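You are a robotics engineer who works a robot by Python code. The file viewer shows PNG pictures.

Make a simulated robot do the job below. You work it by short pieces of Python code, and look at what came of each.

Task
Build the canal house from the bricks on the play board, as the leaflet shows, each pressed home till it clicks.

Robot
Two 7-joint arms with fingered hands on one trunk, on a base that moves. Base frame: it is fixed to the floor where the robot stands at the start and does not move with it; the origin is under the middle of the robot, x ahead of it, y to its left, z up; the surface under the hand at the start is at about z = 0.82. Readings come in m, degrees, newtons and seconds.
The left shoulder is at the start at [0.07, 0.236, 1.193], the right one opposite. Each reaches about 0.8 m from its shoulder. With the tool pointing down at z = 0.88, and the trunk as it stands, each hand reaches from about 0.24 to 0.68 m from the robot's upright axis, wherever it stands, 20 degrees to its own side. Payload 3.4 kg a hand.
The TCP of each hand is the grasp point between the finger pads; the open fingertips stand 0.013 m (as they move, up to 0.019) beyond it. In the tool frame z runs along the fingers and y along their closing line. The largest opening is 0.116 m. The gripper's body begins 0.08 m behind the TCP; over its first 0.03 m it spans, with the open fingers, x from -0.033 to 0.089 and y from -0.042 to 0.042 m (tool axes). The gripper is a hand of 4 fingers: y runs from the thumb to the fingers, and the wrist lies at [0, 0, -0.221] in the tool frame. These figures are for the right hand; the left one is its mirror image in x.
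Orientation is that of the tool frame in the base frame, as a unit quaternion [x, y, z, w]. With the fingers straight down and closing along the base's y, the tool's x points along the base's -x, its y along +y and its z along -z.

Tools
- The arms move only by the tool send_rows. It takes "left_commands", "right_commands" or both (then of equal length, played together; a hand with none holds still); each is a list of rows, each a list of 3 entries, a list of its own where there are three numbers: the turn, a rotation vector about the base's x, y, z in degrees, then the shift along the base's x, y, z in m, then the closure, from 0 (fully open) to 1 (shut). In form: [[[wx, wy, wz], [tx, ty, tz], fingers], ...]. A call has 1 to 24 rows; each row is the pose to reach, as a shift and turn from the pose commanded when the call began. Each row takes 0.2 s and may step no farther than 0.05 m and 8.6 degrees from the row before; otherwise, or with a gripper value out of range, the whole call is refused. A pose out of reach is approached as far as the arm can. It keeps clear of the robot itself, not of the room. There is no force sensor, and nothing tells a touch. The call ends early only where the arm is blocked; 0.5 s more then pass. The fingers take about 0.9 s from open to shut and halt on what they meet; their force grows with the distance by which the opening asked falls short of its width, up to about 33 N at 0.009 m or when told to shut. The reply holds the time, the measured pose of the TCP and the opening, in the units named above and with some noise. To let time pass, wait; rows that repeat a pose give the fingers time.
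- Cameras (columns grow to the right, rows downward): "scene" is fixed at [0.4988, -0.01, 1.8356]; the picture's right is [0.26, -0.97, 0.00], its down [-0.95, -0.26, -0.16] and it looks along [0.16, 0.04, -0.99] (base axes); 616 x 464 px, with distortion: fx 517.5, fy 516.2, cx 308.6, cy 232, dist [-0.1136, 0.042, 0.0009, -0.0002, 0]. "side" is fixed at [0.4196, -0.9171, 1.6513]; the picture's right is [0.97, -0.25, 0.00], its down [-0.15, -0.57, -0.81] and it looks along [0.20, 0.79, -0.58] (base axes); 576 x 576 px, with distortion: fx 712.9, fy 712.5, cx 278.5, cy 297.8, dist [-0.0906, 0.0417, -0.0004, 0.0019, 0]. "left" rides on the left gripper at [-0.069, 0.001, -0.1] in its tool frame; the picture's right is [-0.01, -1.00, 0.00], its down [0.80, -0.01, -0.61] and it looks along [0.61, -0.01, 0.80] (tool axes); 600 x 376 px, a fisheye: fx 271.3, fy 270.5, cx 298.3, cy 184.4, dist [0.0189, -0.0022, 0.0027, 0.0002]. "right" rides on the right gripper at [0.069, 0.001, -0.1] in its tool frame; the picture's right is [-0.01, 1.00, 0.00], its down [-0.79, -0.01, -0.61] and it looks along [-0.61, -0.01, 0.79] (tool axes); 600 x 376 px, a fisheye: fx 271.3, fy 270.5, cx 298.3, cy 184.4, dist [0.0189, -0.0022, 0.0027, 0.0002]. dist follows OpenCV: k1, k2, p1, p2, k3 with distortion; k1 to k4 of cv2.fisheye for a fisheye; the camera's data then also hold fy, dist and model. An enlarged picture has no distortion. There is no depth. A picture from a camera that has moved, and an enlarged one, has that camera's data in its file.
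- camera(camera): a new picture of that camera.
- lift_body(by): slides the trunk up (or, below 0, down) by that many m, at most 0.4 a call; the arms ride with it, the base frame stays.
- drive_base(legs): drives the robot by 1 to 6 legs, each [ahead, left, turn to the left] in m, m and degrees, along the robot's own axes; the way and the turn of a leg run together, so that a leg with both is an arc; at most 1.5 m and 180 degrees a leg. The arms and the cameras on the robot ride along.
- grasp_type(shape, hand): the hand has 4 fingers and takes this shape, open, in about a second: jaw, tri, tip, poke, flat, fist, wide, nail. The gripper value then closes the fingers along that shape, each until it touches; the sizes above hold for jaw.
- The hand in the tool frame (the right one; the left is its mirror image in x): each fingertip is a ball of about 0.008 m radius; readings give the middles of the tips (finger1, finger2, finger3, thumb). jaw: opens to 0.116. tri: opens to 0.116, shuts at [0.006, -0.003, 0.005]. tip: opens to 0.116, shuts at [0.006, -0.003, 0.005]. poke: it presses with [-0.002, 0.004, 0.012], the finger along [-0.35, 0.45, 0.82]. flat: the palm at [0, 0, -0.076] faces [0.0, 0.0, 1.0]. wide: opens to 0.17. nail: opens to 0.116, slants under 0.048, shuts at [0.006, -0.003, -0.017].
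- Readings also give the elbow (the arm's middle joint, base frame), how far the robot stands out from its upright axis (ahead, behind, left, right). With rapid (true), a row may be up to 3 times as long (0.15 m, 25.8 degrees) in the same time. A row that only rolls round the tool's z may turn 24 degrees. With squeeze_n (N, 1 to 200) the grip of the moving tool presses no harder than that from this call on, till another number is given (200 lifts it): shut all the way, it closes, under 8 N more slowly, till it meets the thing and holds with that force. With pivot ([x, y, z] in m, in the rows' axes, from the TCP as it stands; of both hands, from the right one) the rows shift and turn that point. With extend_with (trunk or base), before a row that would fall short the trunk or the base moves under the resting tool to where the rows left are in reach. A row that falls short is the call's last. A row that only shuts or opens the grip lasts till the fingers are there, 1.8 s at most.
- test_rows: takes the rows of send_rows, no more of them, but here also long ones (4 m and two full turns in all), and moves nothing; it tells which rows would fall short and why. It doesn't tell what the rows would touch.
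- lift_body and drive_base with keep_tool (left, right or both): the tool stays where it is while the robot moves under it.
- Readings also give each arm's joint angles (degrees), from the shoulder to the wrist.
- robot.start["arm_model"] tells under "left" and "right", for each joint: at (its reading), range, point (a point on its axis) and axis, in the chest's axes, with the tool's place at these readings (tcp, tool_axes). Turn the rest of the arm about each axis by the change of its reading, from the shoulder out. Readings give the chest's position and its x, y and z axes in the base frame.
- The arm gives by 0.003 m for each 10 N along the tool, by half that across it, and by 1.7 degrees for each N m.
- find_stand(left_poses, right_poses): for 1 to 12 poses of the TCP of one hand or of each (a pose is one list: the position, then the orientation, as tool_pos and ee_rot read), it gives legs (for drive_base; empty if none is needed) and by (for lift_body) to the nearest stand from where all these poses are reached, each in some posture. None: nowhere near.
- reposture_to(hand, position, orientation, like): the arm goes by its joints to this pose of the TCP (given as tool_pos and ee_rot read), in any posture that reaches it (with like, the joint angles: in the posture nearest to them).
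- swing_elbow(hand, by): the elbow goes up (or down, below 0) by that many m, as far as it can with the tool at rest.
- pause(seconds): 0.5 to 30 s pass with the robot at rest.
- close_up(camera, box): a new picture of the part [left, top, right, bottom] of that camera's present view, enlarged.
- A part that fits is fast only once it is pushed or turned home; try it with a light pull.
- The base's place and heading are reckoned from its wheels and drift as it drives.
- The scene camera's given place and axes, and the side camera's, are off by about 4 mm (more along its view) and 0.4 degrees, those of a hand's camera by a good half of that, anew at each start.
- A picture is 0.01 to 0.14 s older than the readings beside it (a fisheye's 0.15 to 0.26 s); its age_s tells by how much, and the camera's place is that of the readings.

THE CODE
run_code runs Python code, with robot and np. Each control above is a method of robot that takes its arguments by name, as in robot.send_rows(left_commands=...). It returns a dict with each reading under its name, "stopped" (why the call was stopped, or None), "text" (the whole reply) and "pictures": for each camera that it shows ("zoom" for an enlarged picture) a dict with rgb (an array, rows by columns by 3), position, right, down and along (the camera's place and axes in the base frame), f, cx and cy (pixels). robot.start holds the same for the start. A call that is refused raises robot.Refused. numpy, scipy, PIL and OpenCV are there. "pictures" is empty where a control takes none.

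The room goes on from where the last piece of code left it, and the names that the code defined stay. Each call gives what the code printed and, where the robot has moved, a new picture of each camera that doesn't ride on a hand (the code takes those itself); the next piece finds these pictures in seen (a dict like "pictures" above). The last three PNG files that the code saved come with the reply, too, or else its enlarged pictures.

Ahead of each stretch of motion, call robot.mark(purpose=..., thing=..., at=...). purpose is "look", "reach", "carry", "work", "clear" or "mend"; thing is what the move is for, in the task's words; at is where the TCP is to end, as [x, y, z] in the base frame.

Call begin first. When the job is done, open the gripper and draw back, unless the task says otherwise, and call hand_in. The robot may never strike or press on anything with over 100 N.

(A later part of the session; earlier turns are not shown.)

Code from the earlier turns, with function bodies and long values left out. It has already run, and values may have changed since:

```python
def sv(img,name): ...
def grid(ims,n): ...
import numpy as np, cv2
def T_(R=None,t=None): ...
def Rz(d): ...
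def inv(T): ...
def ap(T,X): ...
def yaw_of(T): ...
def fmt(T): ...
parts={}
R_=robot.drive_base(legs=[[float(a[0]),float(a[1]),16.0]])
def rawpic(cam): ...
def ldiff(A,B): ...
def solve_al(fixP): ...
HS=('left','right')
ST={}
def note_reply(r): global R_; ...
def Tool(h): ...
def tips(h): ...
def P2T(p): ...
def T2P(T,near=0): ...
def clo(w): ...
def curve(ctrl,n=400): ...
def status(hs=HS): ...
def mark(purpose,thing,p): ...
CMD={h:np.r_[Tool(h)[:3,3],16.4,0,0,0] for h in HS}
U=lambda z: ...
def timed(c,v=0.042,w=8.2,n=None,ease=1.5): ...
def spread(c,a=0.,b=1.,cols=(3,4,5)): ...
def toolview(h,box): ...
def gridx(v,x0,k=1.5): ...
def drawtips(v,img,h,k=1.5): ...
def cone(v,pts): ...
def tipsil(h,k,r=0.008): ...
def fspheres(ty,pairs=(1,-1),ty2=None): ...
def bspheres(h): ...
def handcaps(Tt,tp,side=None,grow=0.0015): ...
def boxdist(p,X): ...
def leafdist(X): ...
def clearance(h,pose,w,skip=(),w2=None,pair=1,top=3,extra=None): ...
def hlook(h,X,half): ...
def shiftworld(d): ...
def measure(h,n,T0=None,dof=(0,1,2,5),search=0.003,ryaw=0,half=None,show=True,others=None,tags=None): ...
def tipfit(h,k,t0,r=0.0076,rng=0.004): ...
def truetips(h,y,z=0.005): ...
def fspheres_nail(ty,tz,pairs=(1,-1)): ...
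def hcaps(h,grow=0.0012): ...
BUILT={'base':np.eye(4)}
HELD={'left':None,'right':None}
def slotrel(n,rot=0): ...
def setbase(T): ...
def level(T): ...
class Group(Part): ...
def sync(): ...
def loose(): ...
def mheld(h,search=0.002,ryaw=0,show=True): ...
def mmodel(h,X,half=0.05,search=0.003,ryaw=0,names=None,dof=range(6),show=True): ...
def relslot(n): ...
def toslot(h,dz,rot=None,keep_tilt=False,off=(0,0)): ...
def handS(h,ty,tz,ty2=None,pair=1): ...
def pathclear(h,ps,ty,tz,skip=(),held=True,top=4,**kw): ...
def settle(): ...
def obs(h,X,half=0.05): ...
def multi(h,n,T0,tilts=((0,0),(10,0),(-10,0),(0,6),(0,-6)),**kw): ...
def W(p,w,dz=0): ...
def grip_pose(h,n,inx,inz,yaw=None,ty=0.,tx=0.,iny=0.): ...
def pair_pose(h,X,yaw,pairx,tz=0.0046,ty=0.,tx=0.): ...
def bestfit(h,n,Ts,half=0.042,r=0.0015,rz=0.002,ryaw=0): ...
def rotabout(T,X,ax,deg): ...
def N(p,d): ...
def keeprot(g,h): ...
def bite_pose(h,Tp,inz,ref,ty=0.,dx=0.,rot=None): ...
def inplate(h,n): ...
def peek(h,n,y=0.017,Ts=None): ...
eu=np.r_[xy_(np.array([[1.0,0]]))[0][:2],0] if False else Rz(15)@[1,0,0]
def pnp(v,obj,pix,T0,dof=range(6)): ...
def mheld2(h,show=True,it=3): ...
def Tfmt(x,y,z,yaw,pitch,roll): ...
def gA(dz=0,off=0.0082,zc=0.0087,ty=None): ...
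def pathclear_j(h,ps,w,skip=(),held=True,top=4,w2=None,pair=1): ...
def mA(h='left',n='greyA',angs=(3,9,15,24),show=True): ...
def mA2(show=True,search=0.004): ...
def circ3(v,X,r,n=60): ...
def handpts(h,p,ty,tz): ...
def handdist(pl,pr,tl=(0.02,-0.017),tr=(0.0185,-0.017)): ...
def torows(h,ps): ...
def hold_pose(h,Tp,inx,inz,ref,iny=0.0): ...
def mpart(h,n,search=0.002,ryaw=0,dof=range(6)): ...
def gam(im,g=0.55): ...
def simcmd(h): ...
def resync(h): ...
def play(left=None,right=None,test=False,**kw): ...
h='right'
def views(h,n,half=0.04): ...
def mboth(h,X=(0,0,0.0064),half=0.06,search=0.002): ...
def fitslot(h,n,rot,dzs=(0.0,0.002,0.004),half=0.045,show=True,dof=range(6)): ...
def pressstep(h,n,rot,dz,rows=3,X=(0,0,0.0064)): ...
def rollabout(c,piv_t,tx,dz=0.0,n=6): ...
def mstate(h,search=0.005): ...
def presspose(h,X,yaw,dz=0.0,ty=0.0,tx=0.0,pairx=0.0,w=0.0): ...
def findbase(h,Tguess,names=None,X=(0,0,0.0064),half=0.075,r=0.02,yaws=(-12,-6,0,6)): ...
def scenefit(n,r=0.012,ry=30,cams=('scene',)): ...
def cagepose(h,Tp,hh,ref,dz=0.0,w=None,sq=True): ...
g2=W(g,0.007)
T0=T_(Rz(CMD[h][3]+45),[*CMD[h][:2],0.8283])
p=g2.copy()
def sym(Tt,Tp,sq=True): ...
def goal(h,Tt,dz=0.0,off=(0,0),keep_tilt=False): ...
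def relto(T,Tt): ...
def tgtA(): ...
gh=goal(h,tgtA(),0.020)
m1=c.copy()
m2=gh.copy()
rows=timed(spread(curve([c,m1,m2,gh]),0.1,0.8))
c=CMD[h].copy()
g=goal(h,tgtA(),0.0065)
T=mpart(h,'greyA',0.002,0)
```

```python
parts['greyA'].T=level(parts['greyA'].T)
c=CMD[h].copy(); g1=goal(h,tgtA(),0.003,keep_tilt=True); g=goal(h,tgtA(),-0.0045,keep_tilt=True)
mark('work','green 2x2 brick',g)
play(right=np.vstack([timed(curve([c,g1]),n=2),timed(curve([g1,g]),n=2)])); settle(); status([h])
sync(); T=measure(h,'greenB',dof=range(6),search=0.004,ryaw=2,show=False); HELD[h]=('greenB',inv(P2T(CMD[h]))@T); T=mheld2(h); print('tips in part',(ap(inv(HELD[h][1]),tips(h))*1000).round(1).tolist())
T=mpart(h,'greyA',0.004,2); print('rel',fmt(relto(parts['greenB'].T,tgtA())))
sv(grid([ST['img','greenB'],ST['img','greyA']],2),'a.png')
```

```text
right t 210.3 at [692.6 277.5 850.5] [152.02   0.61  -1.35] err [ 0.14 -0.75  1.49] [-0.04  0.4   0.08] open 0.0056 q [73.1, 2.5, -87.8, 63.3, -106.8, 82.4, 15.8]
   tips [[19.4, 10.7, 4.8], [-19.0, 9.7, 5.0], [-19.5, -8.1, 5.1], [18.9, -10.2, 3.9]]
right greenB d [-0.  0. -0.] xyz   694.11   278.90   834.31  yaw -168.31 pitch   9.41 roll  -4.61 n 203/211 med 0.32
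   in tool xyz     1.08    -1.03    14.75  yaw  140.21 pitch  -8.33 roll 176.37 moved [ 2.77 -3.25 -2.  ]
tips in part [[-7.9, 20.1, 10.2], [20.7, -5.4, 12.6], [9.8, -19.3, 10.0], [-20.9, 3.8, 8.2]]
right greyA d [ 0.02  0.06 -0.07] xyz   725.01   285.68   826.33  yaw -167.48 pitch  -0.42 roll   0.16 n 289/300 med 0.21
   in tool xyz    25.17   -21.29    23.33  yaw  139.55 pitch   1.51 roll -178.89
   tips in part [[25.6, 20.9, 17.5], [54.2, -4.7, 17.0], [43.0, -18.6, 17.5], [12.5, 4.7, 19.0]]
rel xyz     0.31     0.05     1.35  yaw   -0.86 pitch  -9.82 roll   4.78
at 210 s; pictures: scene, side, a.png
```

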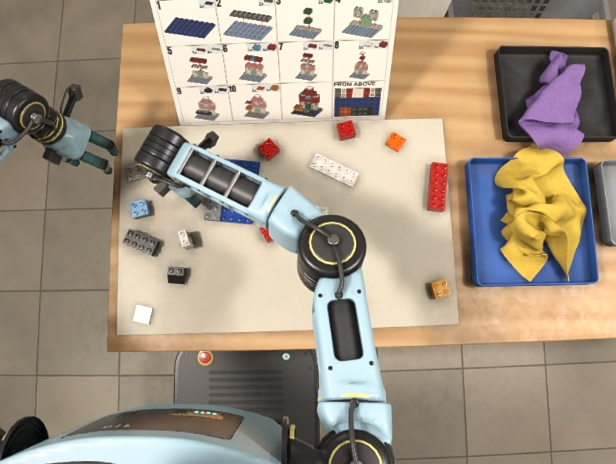

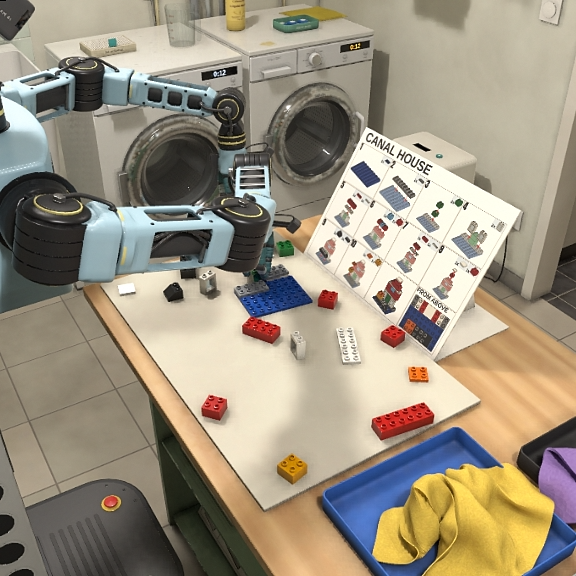

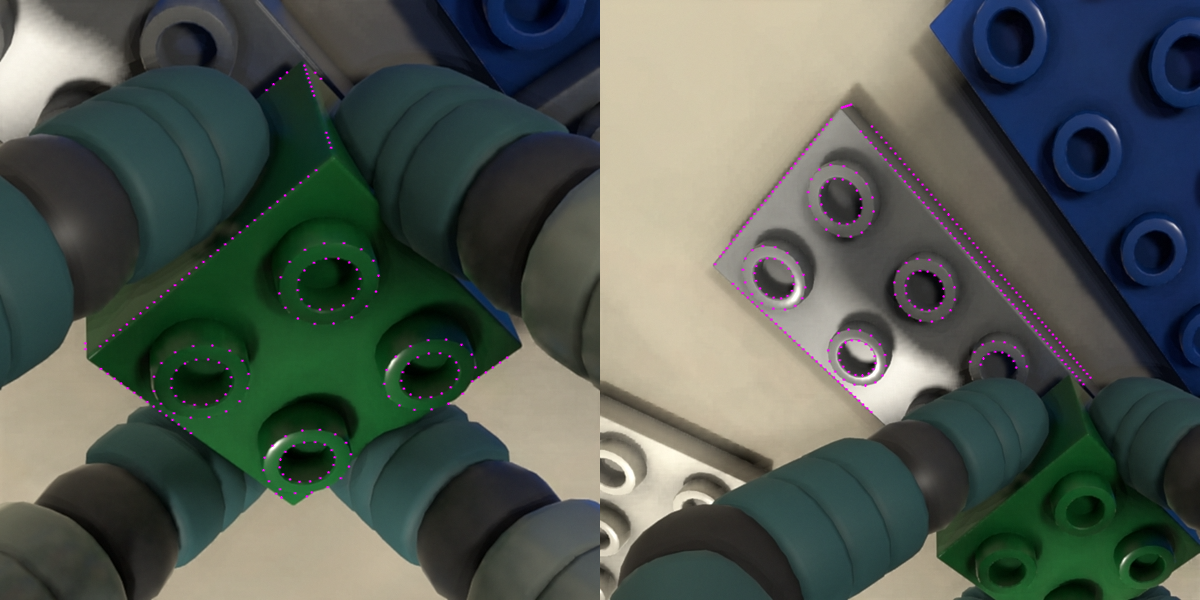

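```python
HELD[h]=None
def fingerpose(h,X,sx,sy,w,yaw,ty=0.0,tx=0.0,tz=0.0046):
    """pose that puts the centre of the fingertip at tool (sx*19, sy*(w/2+8)) on world point X"""
    p=np.r_[0,0,0,yaw,ty,tx,clo(w)]; p[:3]=np.array(X)-ap(P2T(p),[sx*0.019,sy*(w/2+0.008),tz]); return p
Tt=tgtA(); Tt[2,3]=0.8280+0.0064; yA=yaw_of(parts['greyA'].T)+180; A=T_(Rz(yA),Tt[:3,3]); print(fmt(A))
c=CMD[h].copy(); o=W(c,0.024,0.002)
Xh=ap(A,[0.0095,0,0.0192+0.021]); ph=fingerpose(h,Xh,1,-1,0.024,c[3]); m=o.copy(); m[2]=ph[2]+0.002
mark('work','green 2x2 brick',ph)
play(right=np.vstack([[W(c,0.016,0.001),o],timed(curve([o,m,ph]),n=4)]),squeeze_n=2); settle(); status([h])
parts['greenB'].T[2,3]+=0.0015; parts['greyA'].T[2,3]+=0.0015
T=mpart(h,'greyA',0.003,2); T=mpart(h,'greenB',0.004,3); print('rel',fmt(relto(parts['greenB'].T,tgtA())))
sv(grid([ST['img','greenB'],ST['img','greyA']],2),'a.png')
```

```text
xyz   693.81   278.77   834.40  yaw   12.52 pitch   0.00 roll   0.00
right t 212.5 at [676.8 270.3 879. ] [ 1.5186e+02  5.0000e-02 -1.7000e-01] err [-0.18 -1.8  -0.16] [-0.19  0.05 -0.17] open 0.0238 q [75.2, 5.2, -86.6, 70.5, -104.9, 86.7, 19.7]
   tips [[19.6, 20.3, 5.2], [-19.2, 20.4, 5.1], [-18.6, -20.1, 4.9], [19.6, -20.6, 4.8]]
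right greyA d [ 0.    0.02 -0.03] xyz   725.22   287.60   829.76  yaw -167.23 pitch   0.23 roll   0.80 n 362/367 med 0.29
   in tool xyz    35.38   -36.36    49.44  yaw  139.29 pitch  -0.23 roll -179.20
   tips in part [[48.7, 33.3, 44.0], [78.2, 8.0, 44.5], [51.3, -22.3, 45.1], [22.1, 2.3, 44.7]]
right greenB d [-0.01  0.04 -0.1 ] xyz   694.31   280.79   837.62  yaw -167.87 pitch  11.94 roll  -5.27 n 231/246 med 0.26
   in tool xyz    11.26   -15.85    41.58  yaw  139.92 pitch -11.94 roll 174.73
   tips in part [[9.0, 29.3, 42.0], [38.1, 3.9, 45.9], [12.1, -26.1, 37.8], [-16.8, -1.4, 34.0]]
rel xyz     0.37     0.08     1.59  yaw   -0.80 pitch -11.70 roll   6.09
at 213 s; pictures: scene, side, a.png
```

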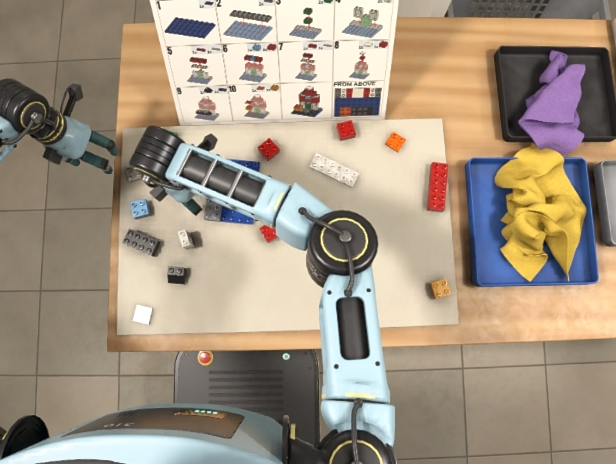

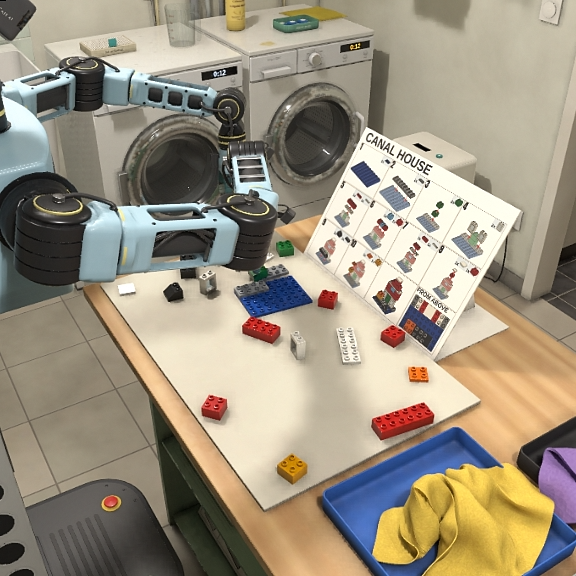

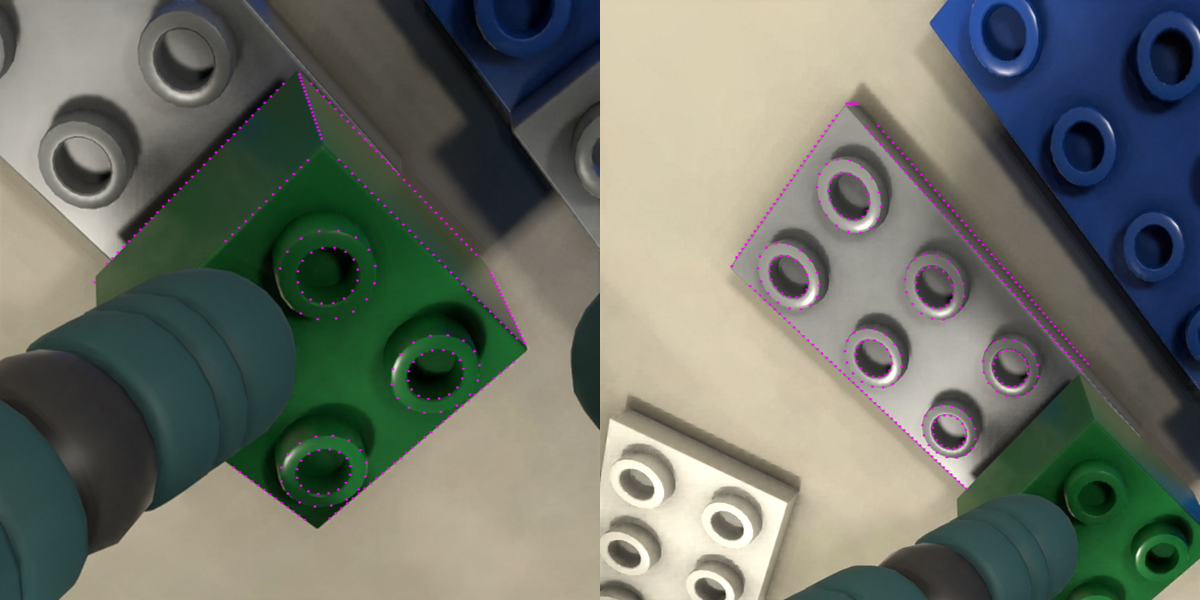

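```python
Tt=level(tgtA()); A=T_(Rz(yaw_of(parts['greyA'].T)+180),Tt[:3,3]); c=CMD[h].copy()
m=fingerpose(h,ap(A,[0.009,0.001,0.0192+0.017]),1,-1,0.024,c[3]); p=fingerpose(h,ap(A,[0.010,0.001,0.0192+0.003]),1,-1,0.024,c[3])
play(right=np.vstack([timed(curve([c,m]),n=2),timed(curve([m,p]),n=4)]),squeeze_n=2); settle(); status([h])
dz=R_['right_tool_pos'][2]-CMD[h][2]; parts['greyA'].T[2,3]-=dz; Tg=sym(tgtA(),parts['greenB'].T); parts['greenB'].T=Tg
T=mpart(h,'greyA',0.003,2); T=mpart(h,'greenB',0.003,3); print('rel',fmt(relto(parts['greenB'].T,tgtA())))
sv(grid([ST['img','greenB'],ST['img','greyA']],2),'a.png')
```

```text
right t 214.9 at [677.4 272.8 866.9] [151.72   0.46  -0.52] err [ 0.1  -2.22  4.04] [-0.33  0.46 -0.52] open 0.0241 q [74.3, 4.2, -87.4, 68.7, -105.9, 85.2, 19.4]
   tips [[19.6, 20.3, 5.2], [-19.2, 20.4, 5.1], [-18.6, -20.1, 4.9], [19.9, -20.1, 4.1]]
right greyA d [-0.01 -0.04  0.09] xyz   722.33   289.09   824.81  yaw -164.87 pitch  -0.40 roll   0.52 n 367/372 med 0.22
   in tool xyz    33.15   -33.50    38.02  yaw  136.92 pitch   0.40 roll -179.48
   tips in part [[46.9, 30.3, 32.2], [75.3, 3.9, 32.4], [47.2, -25.3, 33.0], [19.1, 1.0, 33.8]]
right greenB d [-0.   -0.01  0.03] xyz   691.52   280.78   831.90  yaw -164.59 pitch  -0.60 roll   0.04 n 223/224 med 0.32
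   in tool xyz     9.83   -11.72    30.93  yaw  136.64 pitch   0.60 roll -179.96
   tips in part [[15.1, 30.0, 25.6], [43.4, 3.4, 25.4], [15.2, -25.6, 25.9], [-12.8, 0.8, 27.0]]
rel xyz     0.03    -0.04     0.47  yaw    0.29 pitch   0.20 roll   0.47
at 215 s; pictures: scene, side, a.png
```

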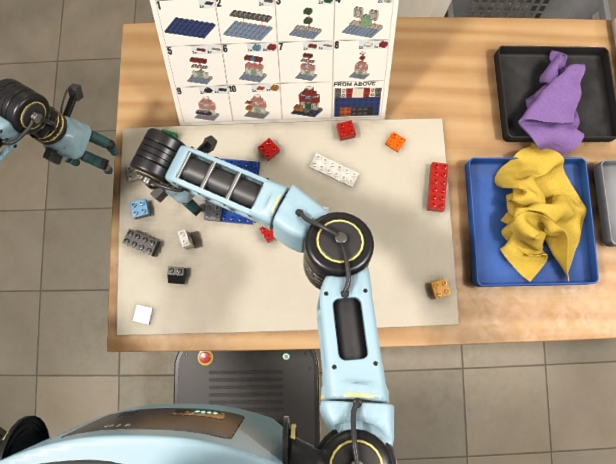

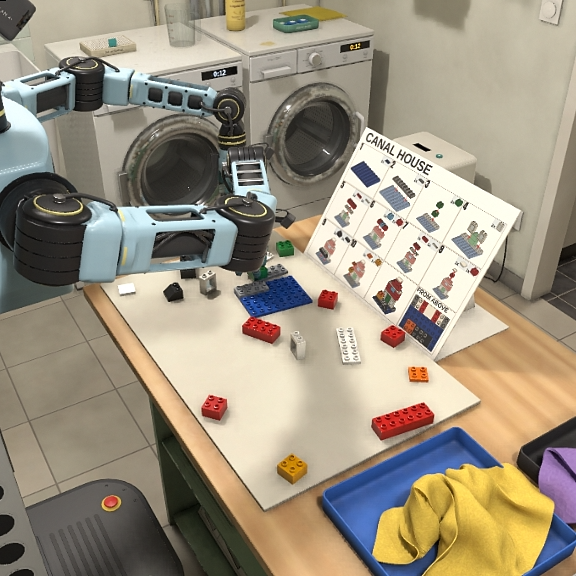

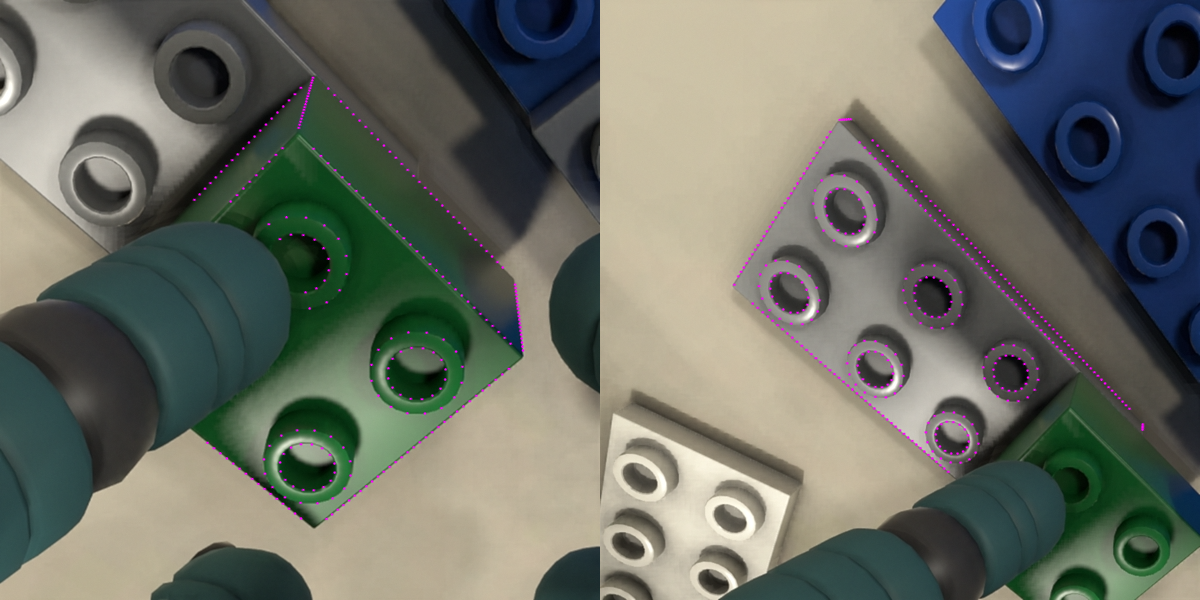

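```python
for n in('greyA','greenB'): parts[n].T=level(parts[n].T); parts[n].T[2,3]+=0.0038
def diamond(h,Tp,hh,ref,dz=0.0,w=None):
    return cagepose(h,Tp@T_(Rz(45)),hh,ref,dz,w)
c=CMD[h].copy(); g=diamond(h,parts['greenB'].T,0.0128,150,w=0.024); up_=c.copy(); up_[2]+=0.016; m=g.copy(); m[2]=up_[2]
rows=np.vstack([timed(curve([c,up_,m,m,g]),n=7),[W(g,0.016),W(g,0.0115),W(g,0.007),W(g,0.007)]]); print(pathclear_j(h,rows[1:7],0.024))
mark('reach','green 2x2 brick',g)
play(right=rows,squeeze_n=8); print((tips(h)*1000).round(1).tolist())
HELD[h]=('greenB',inv(P2T(CMD[h]))@parts['greenB'].T); REL_A=inv(parts['greenB'].T)@parts['greyA'].T
c=CMD[h].copy(); p=c.copy(); p[2]+=0.024
mark('carry','grey 2x4 plate',toslot(h,0.0,rot=180))
play(right=timed(curve([c,p]),n=3)); settle(); status([h])
sync(); T=measure(h,'greenB',dof=range(6),search=0.003,ryaw=4,show=False); HELD[h]=('greenB',inv(P2T(CMD[h]))@T); T=mheld2(h); print('tips in part',(ap(inv(HELD[h][1]),tips(h))*1000).round(1).tolist())
parts['greyA'].T=T@REL_A; T=mpart(h,'greyA',0.002,2); print('rel',fmt(relto(parts['greenB'].T,tgtA())))
sv(grid([ST['img','greenB'],ST['img','greyA']],2),'a.png')
```

```text
{'greyB': -0.1, 'greyA': 1.5, 'greenB': 3.8, 'base': 4.5}
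[[19.1, 12.5, 3.1], [-19.7, 11.0, 2.2], [-19.3, -10.5, 2.9], [18.3, -13.7, 3.1]]
right t 219.9 at [693.2 277.1 877.1] [1.5006e+02 1.5000e-01 1.0000e-01] err [ 1.64 -3.64 -0.18] [-0.35  0.15  0.1 ] open 0.0159 q [75.7, 2.3, -86.5, 63.7, -104.4, 86.2, 17.8]
   tips [[19.1, 12.5, 3.1], [-19.7, 11.0, 2.2], [-19.3, -10.5, 2.9], [18.3, -13.7, 3.1]]
right greenB d [ 0.  0. -0.] xyz   691.66   281.66   859.21  yaw -163.30 pitch  -0.24 roll  -0.39 n 215/216 med 0.29
   in tool xyz    -0.31    -0.84    18.08  yaw  133.72 pitch   0.24 roll 179.61 moved [-0.05  0.02 -0.01]
tips in part [[-3.7, 23.1, 15.2], [22.0, -5.9, 15.8], [6.2, -20.5, 15.0], [-22.1, 4.5, 15.1]]
right greyA d [-0.02  0.01  0.07] xyz   722.30   290.81   852.53  yaw -163.56 pitch  -0.16 roll  -0.54 n 279/301 med 0.22
   in tool xyz    21.81   -23.92    24.77  yaw  133.98 pitch   0.16 roll 179.46
   tips in part [[28.2, 23.1, 21.8], [54.0, -5.8, 22.4], [38.3, -20.5, 21.6], [9.9, 4.4, 21.7]]
rel xyz     0.01    -0.05     0.19  yaw    0.26 pitch   0.07 roll  -0.14
at 220 s; pictures: scene, side, a.png
```

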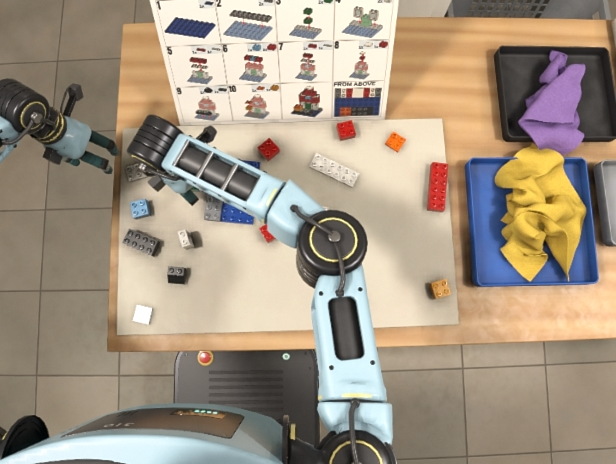

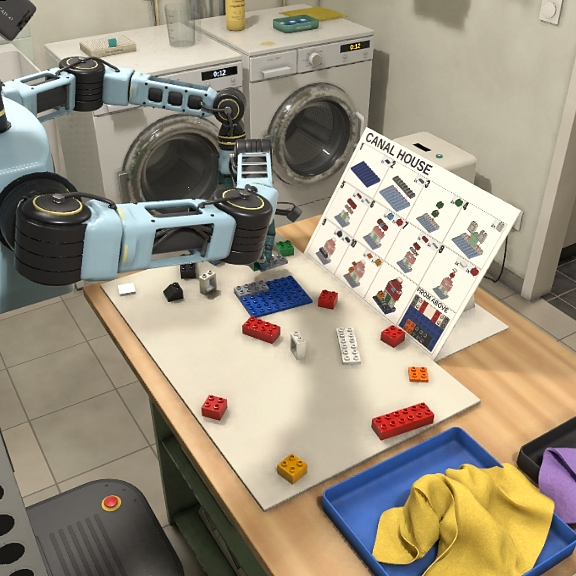

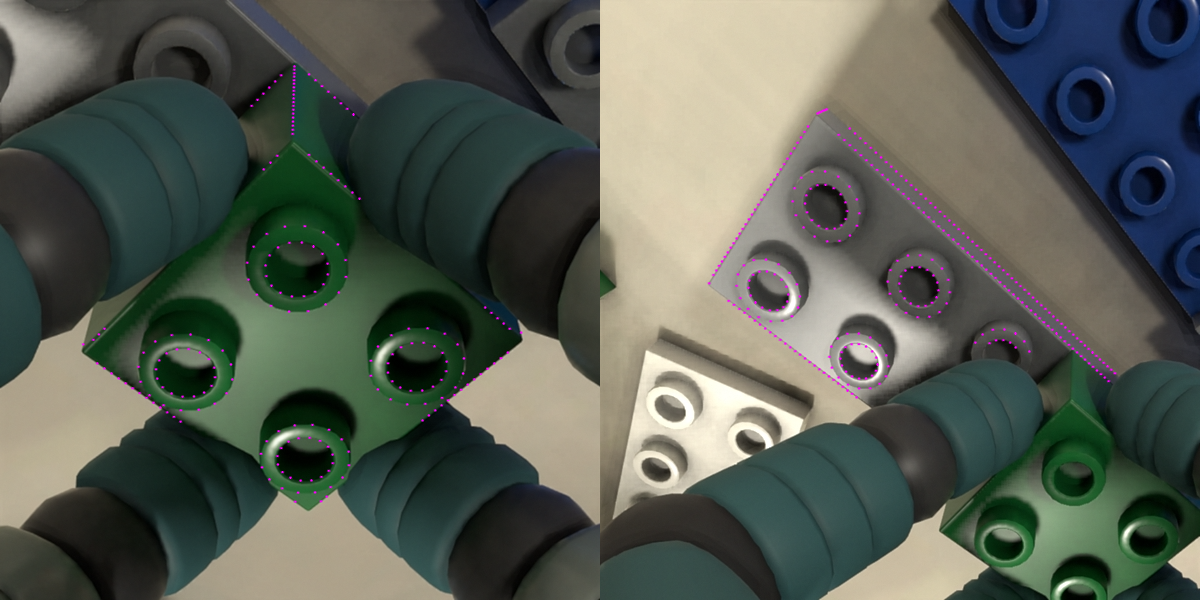

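```python
ATT={'greenB':('greyA',inv(parts['greyA'].T)@sym(tgtA(),parts['greenB'].T))}
def sync():
    for hh in HS:
        if HELD[hh]: parts[HELD[hh][0]].T=P2T(CMD[hh])@HELD[hh][1]
    for n,(m,Tr) in ATT.items(): parts[n].T=parts[m].T@Tr
HELD[h]=('greyA',inv(P2T(CMD[h]))@parts['greyA'].T); sync()
Tb0=level(parts['base'].T); Tb0[2,3]=0.8283; setbase(Tb0)
mmodel(h,ap(parts['base'].T,(0.03,0,0.0064)),0.06,search=0.005,ryaw=2)
c=CMD[h].copy(); g=toslot(h,0.009,rot=180); m=g.copy(); m[2]=c[2]+0.002
rows=timed(curve([c,m,g]),n=5); print(pathclear_j(h,rows,0.008,skip=['greenB']))
play(right=rows); settle(); status([h]); sv(mboth(h,(0.025,0,0.0064)),'a.png')
```

```text
right model d [-0.03  2.06 -0.23] xyz   705.81   206.58   828.07  yaw   10.15 pitch   0.10 roll   0.09 n 1851/1919 med 0.17
{'greyB': 2.8, 'base': 5.6, 'board': 13.9, 'whiteA': 33.5}
right t 222.0 at [698.9 235.1 867.2] [143.85   0.67   0.38] err [-1.02 -2.16 -1.  ] [-0.28  0.31  0.11] open 0.0159 q [74.4, 11.1, -86.9, 73.1, -105.3, 86.1, 24.7]
   tips [[19.1, 12.5, 3.1], [-19.7, 11.0, 2.2], [-19.3, -10.5, 2.9], [19.5, -12.9, 3.5]]
right greyA d [ 0.    0.   -0.01] xyz   731.73   243.63   843.42  yaw -169.86 pitch  -0.14 roll   0.21 n 293/298 med 0.18
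   in tool xyz    21.88   -23.88    24.80  yaw  133.99 pitch   0.20 roll 179.76 moved [0.07 0.04 0.04]
right model d [ 1.   -0.33  0.46] xyz   706.81   206.25   828.53  yaw   10.14 pitch   0.18 roll   0.28 n 1063/1095 med 0.16
rel xyz    -0.94     0.47     8.43  yaw   -0.00 pitch  -0.04 roll  -0.49
at 222 s; pictures: scene, side, a.png
```

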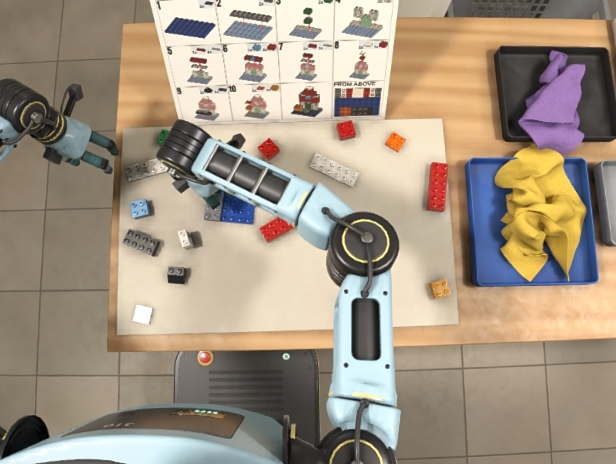

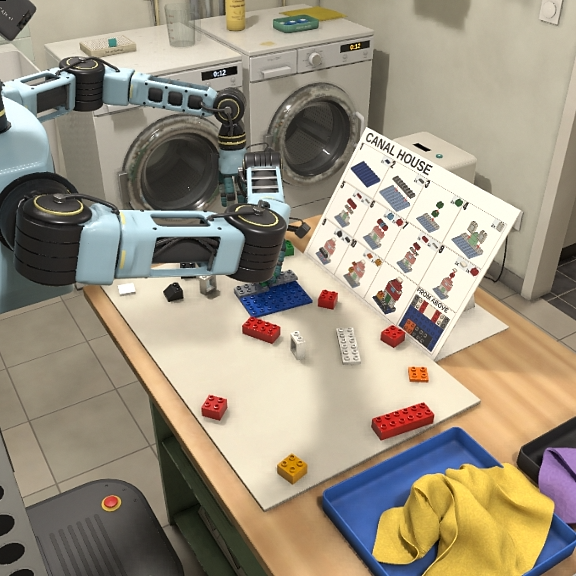

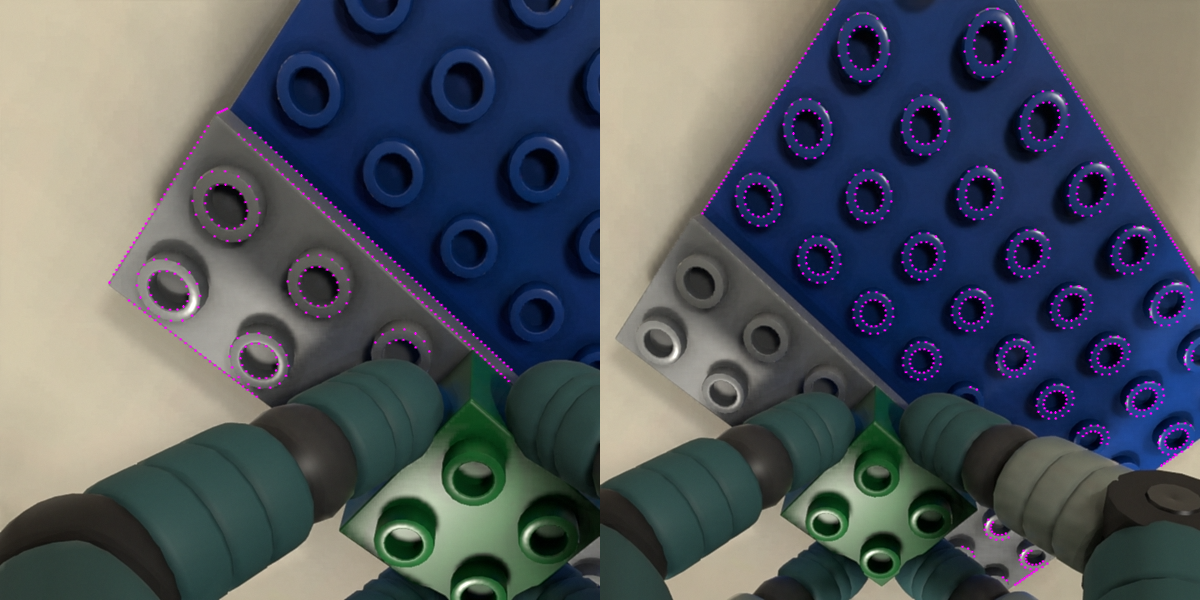

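```python
c=CMD[h].copy(); g1=toslot(h,0.0078,rot=180,off=(0.0005,0.0001),keep_tilt=True); g2=toslot(h,0.0052,rot=180,off=(0.0005,0.0001),keep_tilt=True)
play(right=np.vstack([[g1,g1],timed(curve([g1,g2]),n=2)])); settle(); status([h]); sv(mboth(h,(0.025,0,0.0064)),'a.png')
```

```text
right t 223.7 at [703.8 235.4 864. ] [143.81   0.67   0.38] err [ 2.42 -1.83 -0.96] [-0.32  0.3   0.12] open 0.0159 q [74.2, 10.8, -87.0, 72.1, -105.4, 85.7, 24.1]
   tips [[19.1, 12.5, 3.1], [-19.7, 11.0, 2.2], [-19.3, -10.5, 2.9], [19.5, -12.9, 3.5]]
right greyA d [-0.    0.   -0.01] xyz   733.19   243.55   840.15  yaw -169.88 pitch  -0.14 roll   0.15 n 292/298 med 0.17
   in tool xyz    21.86   -23.90    24.84  yaw  134.01 pitch   0.20 roll 179.71 moved [-0.02 -0.02  0.04]
right model d [-1.05 -0.31  0.04] xyz   705.75   205.95   828.57  yaw   10.14 pitch   0.19 roll   0.28 n 1061/1088 med 0.15
rel xyz     1.59     0.25     5.13  yaw   -0.02 pitch  -0.05 roll  -0.44
at 224 s; pictures: scene, side, a.png
```

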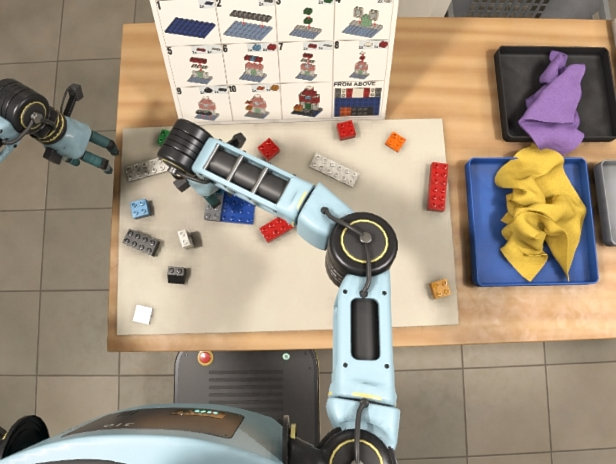

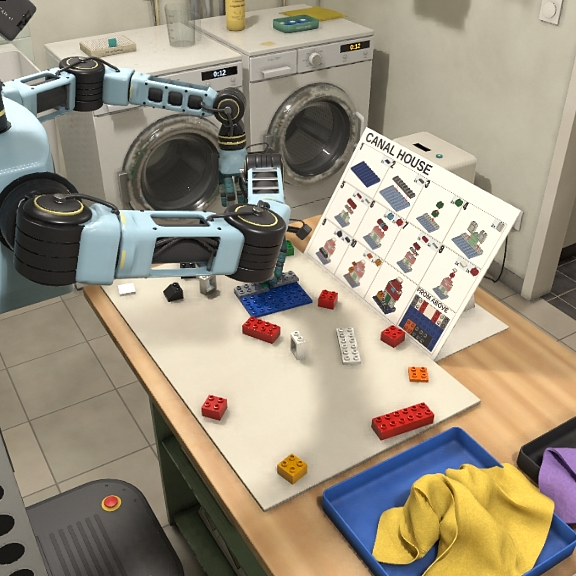

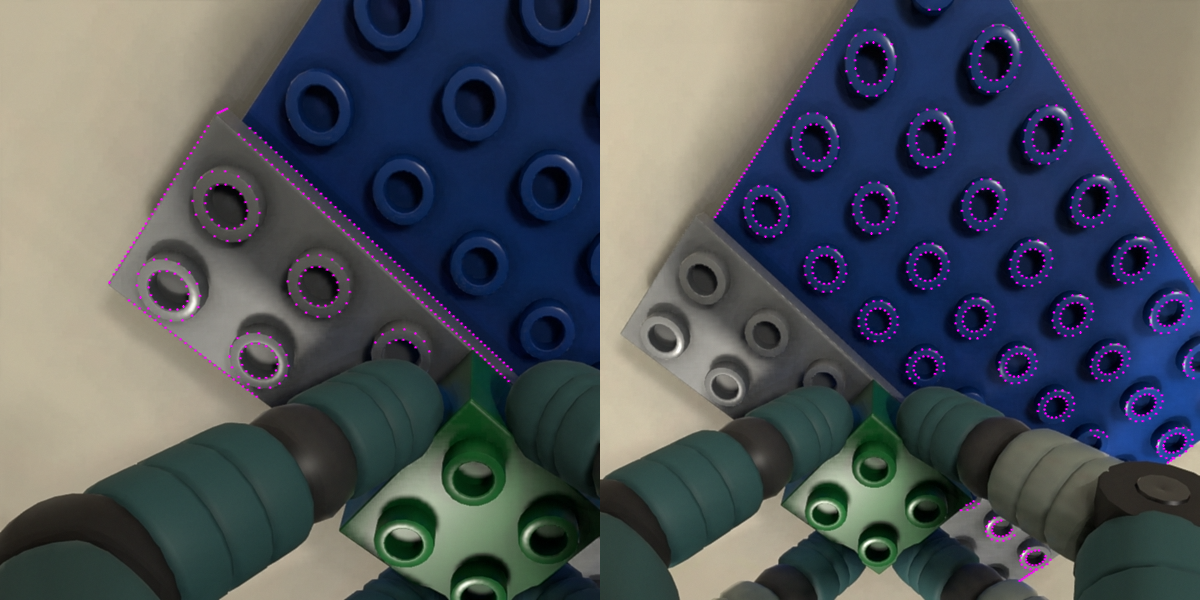

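```python
c=CMD[h].copy(); g1=toslot(h,0.0050,rot=180,off=(0.0007,0.0001),keep_tilt=True); g2=toslot(h,0.0018,rot=180,off=(0.0006,0.0001),keep_tilt=True)
play(right=np.vstack([[g1],timed(curve([g1,g2]),n=2)])); settle(); status([h]); sv(mboth(h,(0.025,0,0.0064)),'a.png')
```

```text
right t 224.9 at [701.5 234.4 863.6] [143.88   0.71   0.19] err [ 1.09 -2.45  1.92] [-0.26  0.34 -0.08] open 0.0158 q [74.0, 11.0, -87.1, 72.4, -105.6, 85.5, 24.3]
   tips [[19.1, 12.5, 3.1], [-19.3, 9.2, 3.7], [-19.3, -10.5, 2.9], [19.5, -12.9, 3.5]]
right greyA d [-0.   -0.01  0.03] xyz   732.41   243.35   837.28  yaw -169.89 pitch   0.34 roll  -0.06 n 286/291 med 0.16
   in tool xyz    21.95   -24.08    24.39  yaw  134.04 pitch  -0.28 roll 179.49 moved [ 0.09 -0.18 -0.46]
right model d [ 0.72  0.37 -1.59] xyz   706.47   206.32   826.98  yaw   10.14 pitch   0.23 roll   0.28 n 1069/1111 med 0.16
rel xyz     0.01    -0.06     3.87  yaw   -0.03 pitch  -0.57 roll  -0.23
at 225 s; pictures: scene, side, a.png
```

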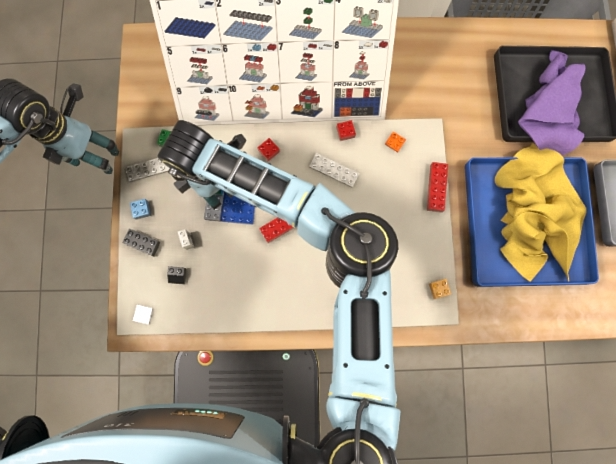

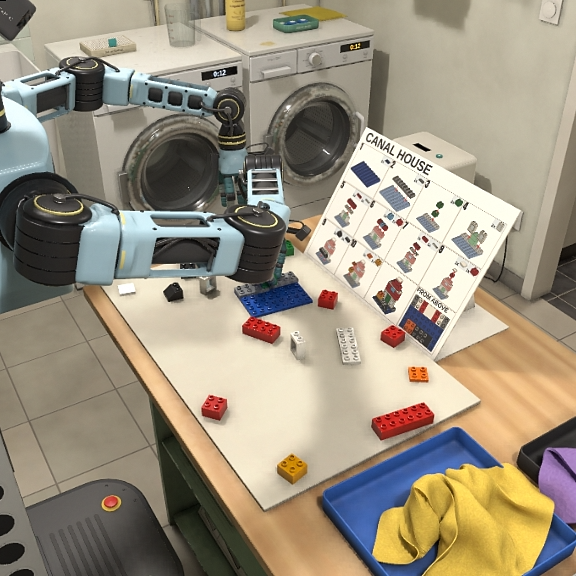

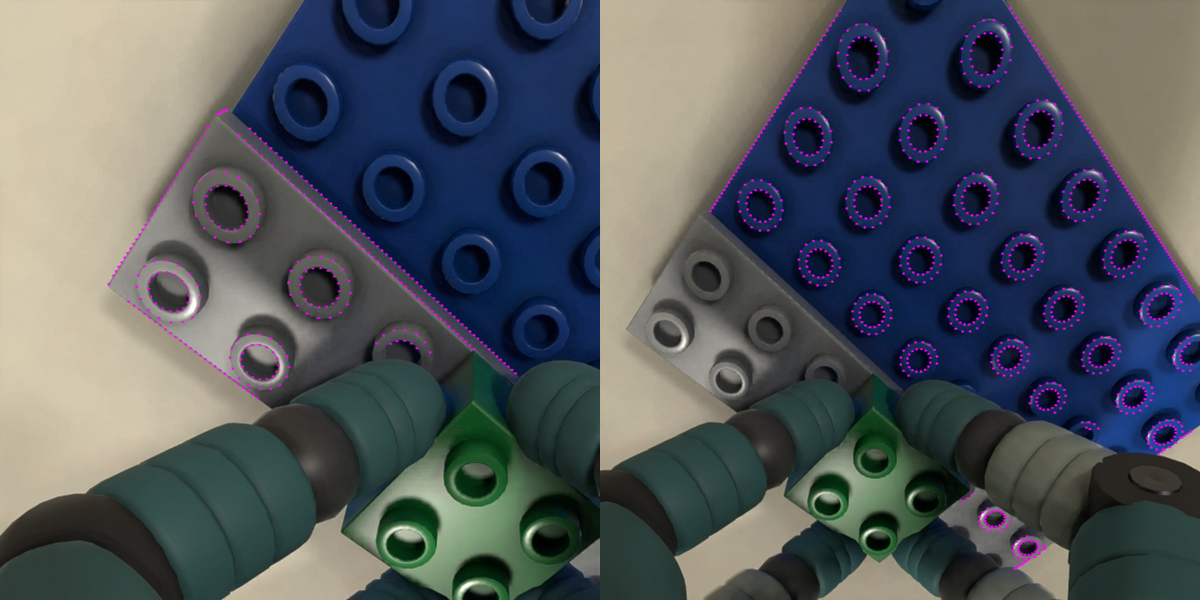

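```python
HELD[h]=None
Tb0=level(parts['base'].T); Tb0[2,3]=0.8284; dzz=Tb0[2,3]-parts['base'].T[2,3]; setbase(Tb0); parts['greyA'].T[2,3]+=dzz; sync()
c=CMD[h].copy(); yw=c[3]; o=W(c,0.024,0.003)
def FP(x,y,z,sx,sy,w=0.024,yaw=None,**k): return fingerpose(h,ap(parts['base'].T,[x*1e-3,y*1e-3,z*1e-3]),sx,sy,w,CMD[h][3] if yaw is None else yaw,**k)
hi=FP(34,32,52,-1,-1); ph=FP(34,32,30,-1,-1); pp=FP(33,32,12.8+7.5-7.5,-1,-1); m=o.copy(); m[2]=hi[2]
r1=np.vstack([[W(c,0.016,0.0015),o],timed(curve([o,m,m,hi,hi,ph]),n=7)]); print(pathclear_j(h,r1[2:],0.024),pathclear_j(h,[FP(33,32,20,-1,-1)],0.024))
mark('work','grey 2x4 plate',pp)
play(right=np.vstack([r1,timed(curve([ph,pp]),n=4)]),squeeze_n=2); settle(); status([h])
def afterpress(h,names,X=(0,0,0.0064),ref=None):
    dz=R_[h+'_tool_pos'][2]-CMD[h][2]; T=level(parts['base'].T); T[2,3]=0.8284-dz; setbase(T)
    mmodel(h,ap(T,X),0.06,search=0.004,ryaw=2,names=ref,show=False); mmodel(h,ap(parts['base'].T,X),0.06,search=0,names=ref)
    for n,rot in names: parts[n].T=parts['base'].T@slotrel(n,rot)
    for n,rot in names:
        T=fitslot(h,n,rot,dzs=(0.0004,0.002,0.0036)); print('   tips in part',(ap(inv(T)@P2T(CMD[h]),tips(h))*1000).round(1).tolist())
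    return grid([ST['img',n] for n,_ in names]+[ST['img','model']],2 if len(names)==1 else 3)
ATT={}
sv(afterpress(h,[('greyA',180),('greenB',180)],(0.03,0,0.0064)),'a.png')
```

```text
{'greyA': 1.9, 'greenB': 3.1, 'base': 10.8, 'greyB': 11.5} {'greyA': -5.0, 'base': 0.8, 'greenB': 4.0, 'greyB': 6.6}
right t 228.6 at [738.6 215.8 853. ] [143.8   -0.28  -0.8 ] err [ 1.62 -0.48  7.16] [-0.34 -0.28 -0.8 ] open 0.0252 q [73.4, 12.7, -86.4, 66.2, -104.8, 82.4, 16.4]
   tips [[17.8, 19.6, 5.5], [-19.2, 20.1, 5.5], [-19.1, -17.9, 2.7], [18.5, -20.1, 3.6]]
right model d [-0.   -0.01 -0.01] xyz   705.64   204.44   822.11  yaw   10.18 pitch   0.37 roll  -0.83 n 809/851 med 0.24
greyA rel xyz    -0.20    -0.06     1.70  yaw    0.20 pitch   2.20 roll  -1.59 n 158/159 med 0.25
   tips in part [[1.3, 52.8, 8.5], [27.2, 26.4, 8.4], [-0.1, 0.3, 13.6], [-27.8, 25.9, 12.8]]
greenB rel xyz    -0.08     0.17     3.00  yaw    0.38 pitch   2.86 roll  -1.66 n 278/283 med 0.21
   tips in part [[-30.7, 53.0, 2.3], [-4.8, 26.6, 2.0], [-32.2, 0.6, 7.5], [-59.7, 26.3, 7.0]]
at 229 s; pictures: scene, side, a.png
```

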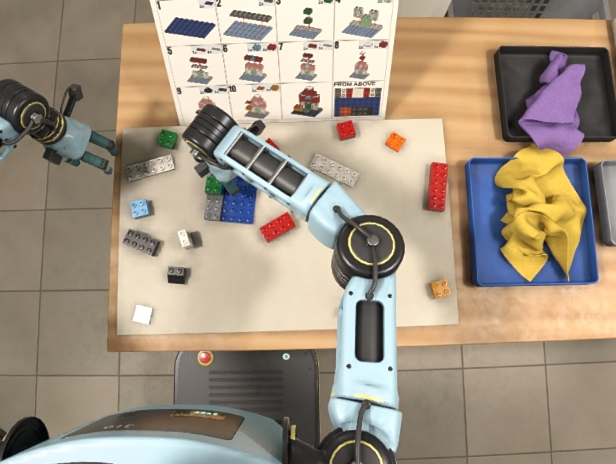

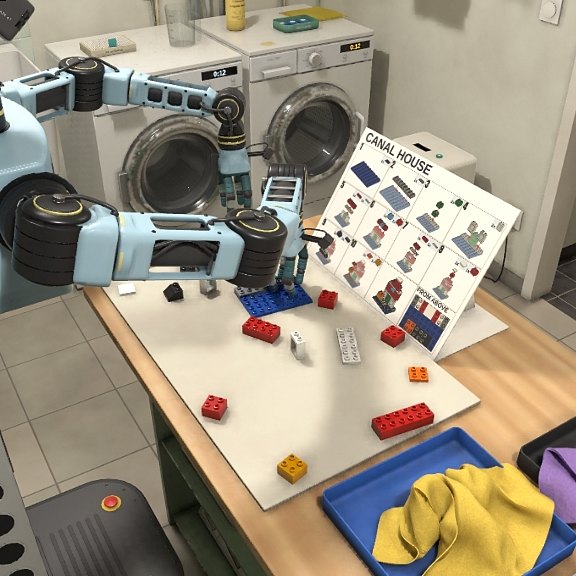

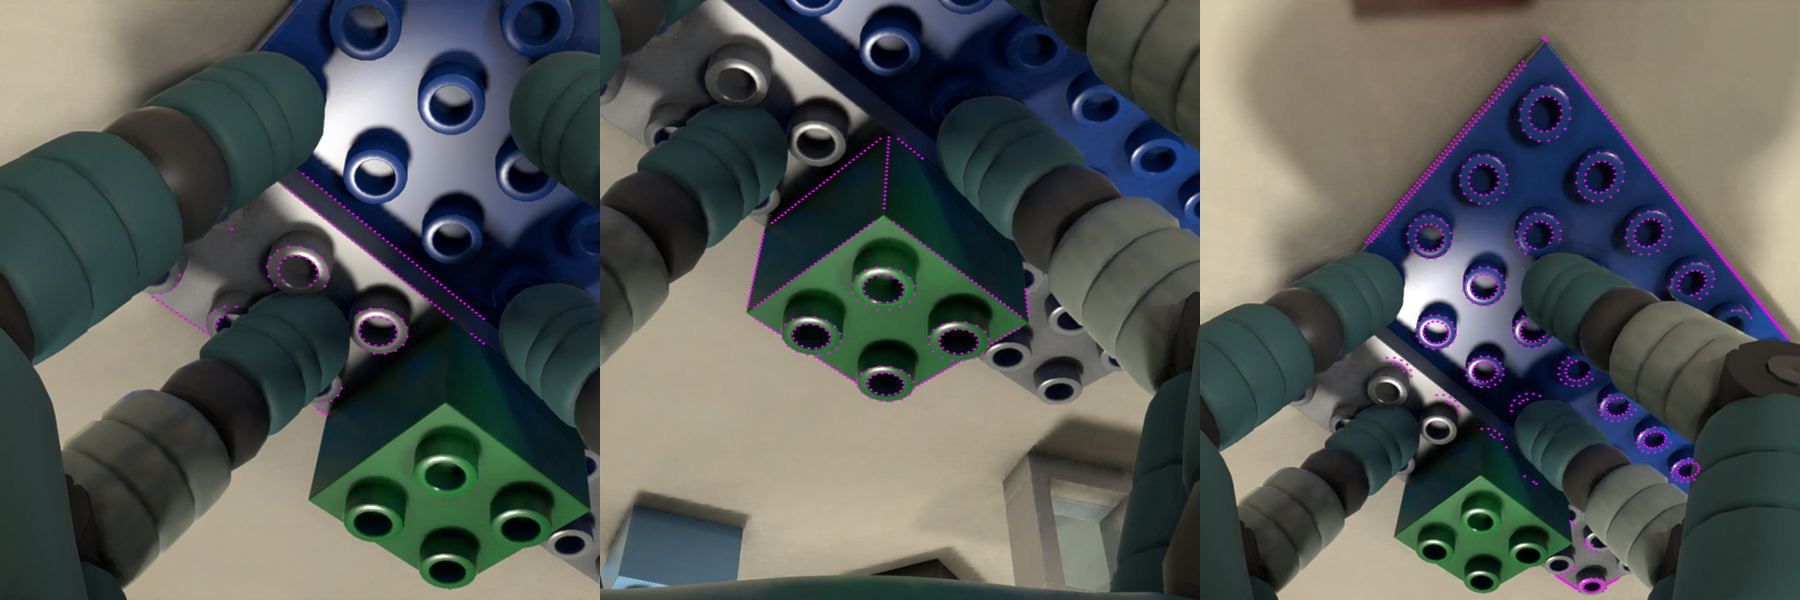

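```python
def levelbase(z=0.8284):
    T=level(parts['base'].T); dz=z-T[2,3]; T[2,3]=z; setbase(T); return dz
levelbase()
c=CMD[h].copy(); hi=FP(1,32,55,-1,-1); ph=FP(1,32,48,-1,-1); pp=FP(1,32,32.5,-1,-1); m=c.copy(); m[2]=hi[2]
r1=timed(curve([c,m,m,hi,ph]),n=6); print(pathclear_j(h,r1[2:],0.024))
mark('work','green 2x2 brick',pp)
play(right=np.vstack([r1,timed(curve([ph,pp]),n=4)]),squeeze_n=2); settle(); status([h])
BUILT['greyA']=slotrel('greyA',180)
sv(afterpress(h,[('greyA',180),('greenB',180),('greyB',180)],(0.03,0,0.0064),ref=['base']),'a.png')
```

```text
{'greenB': 7.7, 'greyB': 23.3, 'greyA': 26.7, 'base': 28.8}
right t 231.7 at [706.1 207.3 872.6] [143.79  -0.26  -0.87] err [ 1.47 -1.48  7.14] [-0.35 -0.26 -0.87] open 0.0248 q [74.3, 17.5, -86.2, 78.8, -104.7, 85.2, 23.9]
   tips [[17.8, 19.6, 5.5], [-19.2, 20.1, 5.5], [-18.7, -17.9, 3.9], [18.5, -20.1, 3.6]]
right model d [ 0.02 -0.    0.  ] xyz   705.53   202.93   821.28  yaw   10.13 pitch   0.39 roll  -0.86 n 981/991 med 0.23
greyA rel xyz     0.02     0.03     0.93  yaw   -0.10 pitch  -0.95 roll   0.30 n 195/200 med 0.25
   tips in part [[33.2, 53.0, 31.9], [59.3, 26.8, 32.4], [31.7, 0.7, 34.0], [4.2, 25.9, 33.8]]
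greenB rel xyz    -0.26     0.18     0.31  yaw    0.32 pitch  -0.69 roll   0.15 n 190/195 med 0.40
   tips in part [[1.6, 53.2, 25.4], [27.5, 26.8, 25.9], [-0.4, 0.9, 27.7], [-27.6, 26.3, 27.5]]
greyB rel xyz    -0.12     0.16     0.06  yaw   -0.22 pitch  -0.06 roll   0.43 n 196/211 med 0.20
   tips in part [[-30.5, 52.9, 32.3], [-4.4, 26.7, 32.4], [-31.9, 0.6, 34.3], [-59.5, 25.7, 34.6]]
at 232 s; pictures: scene, side, a.png
```

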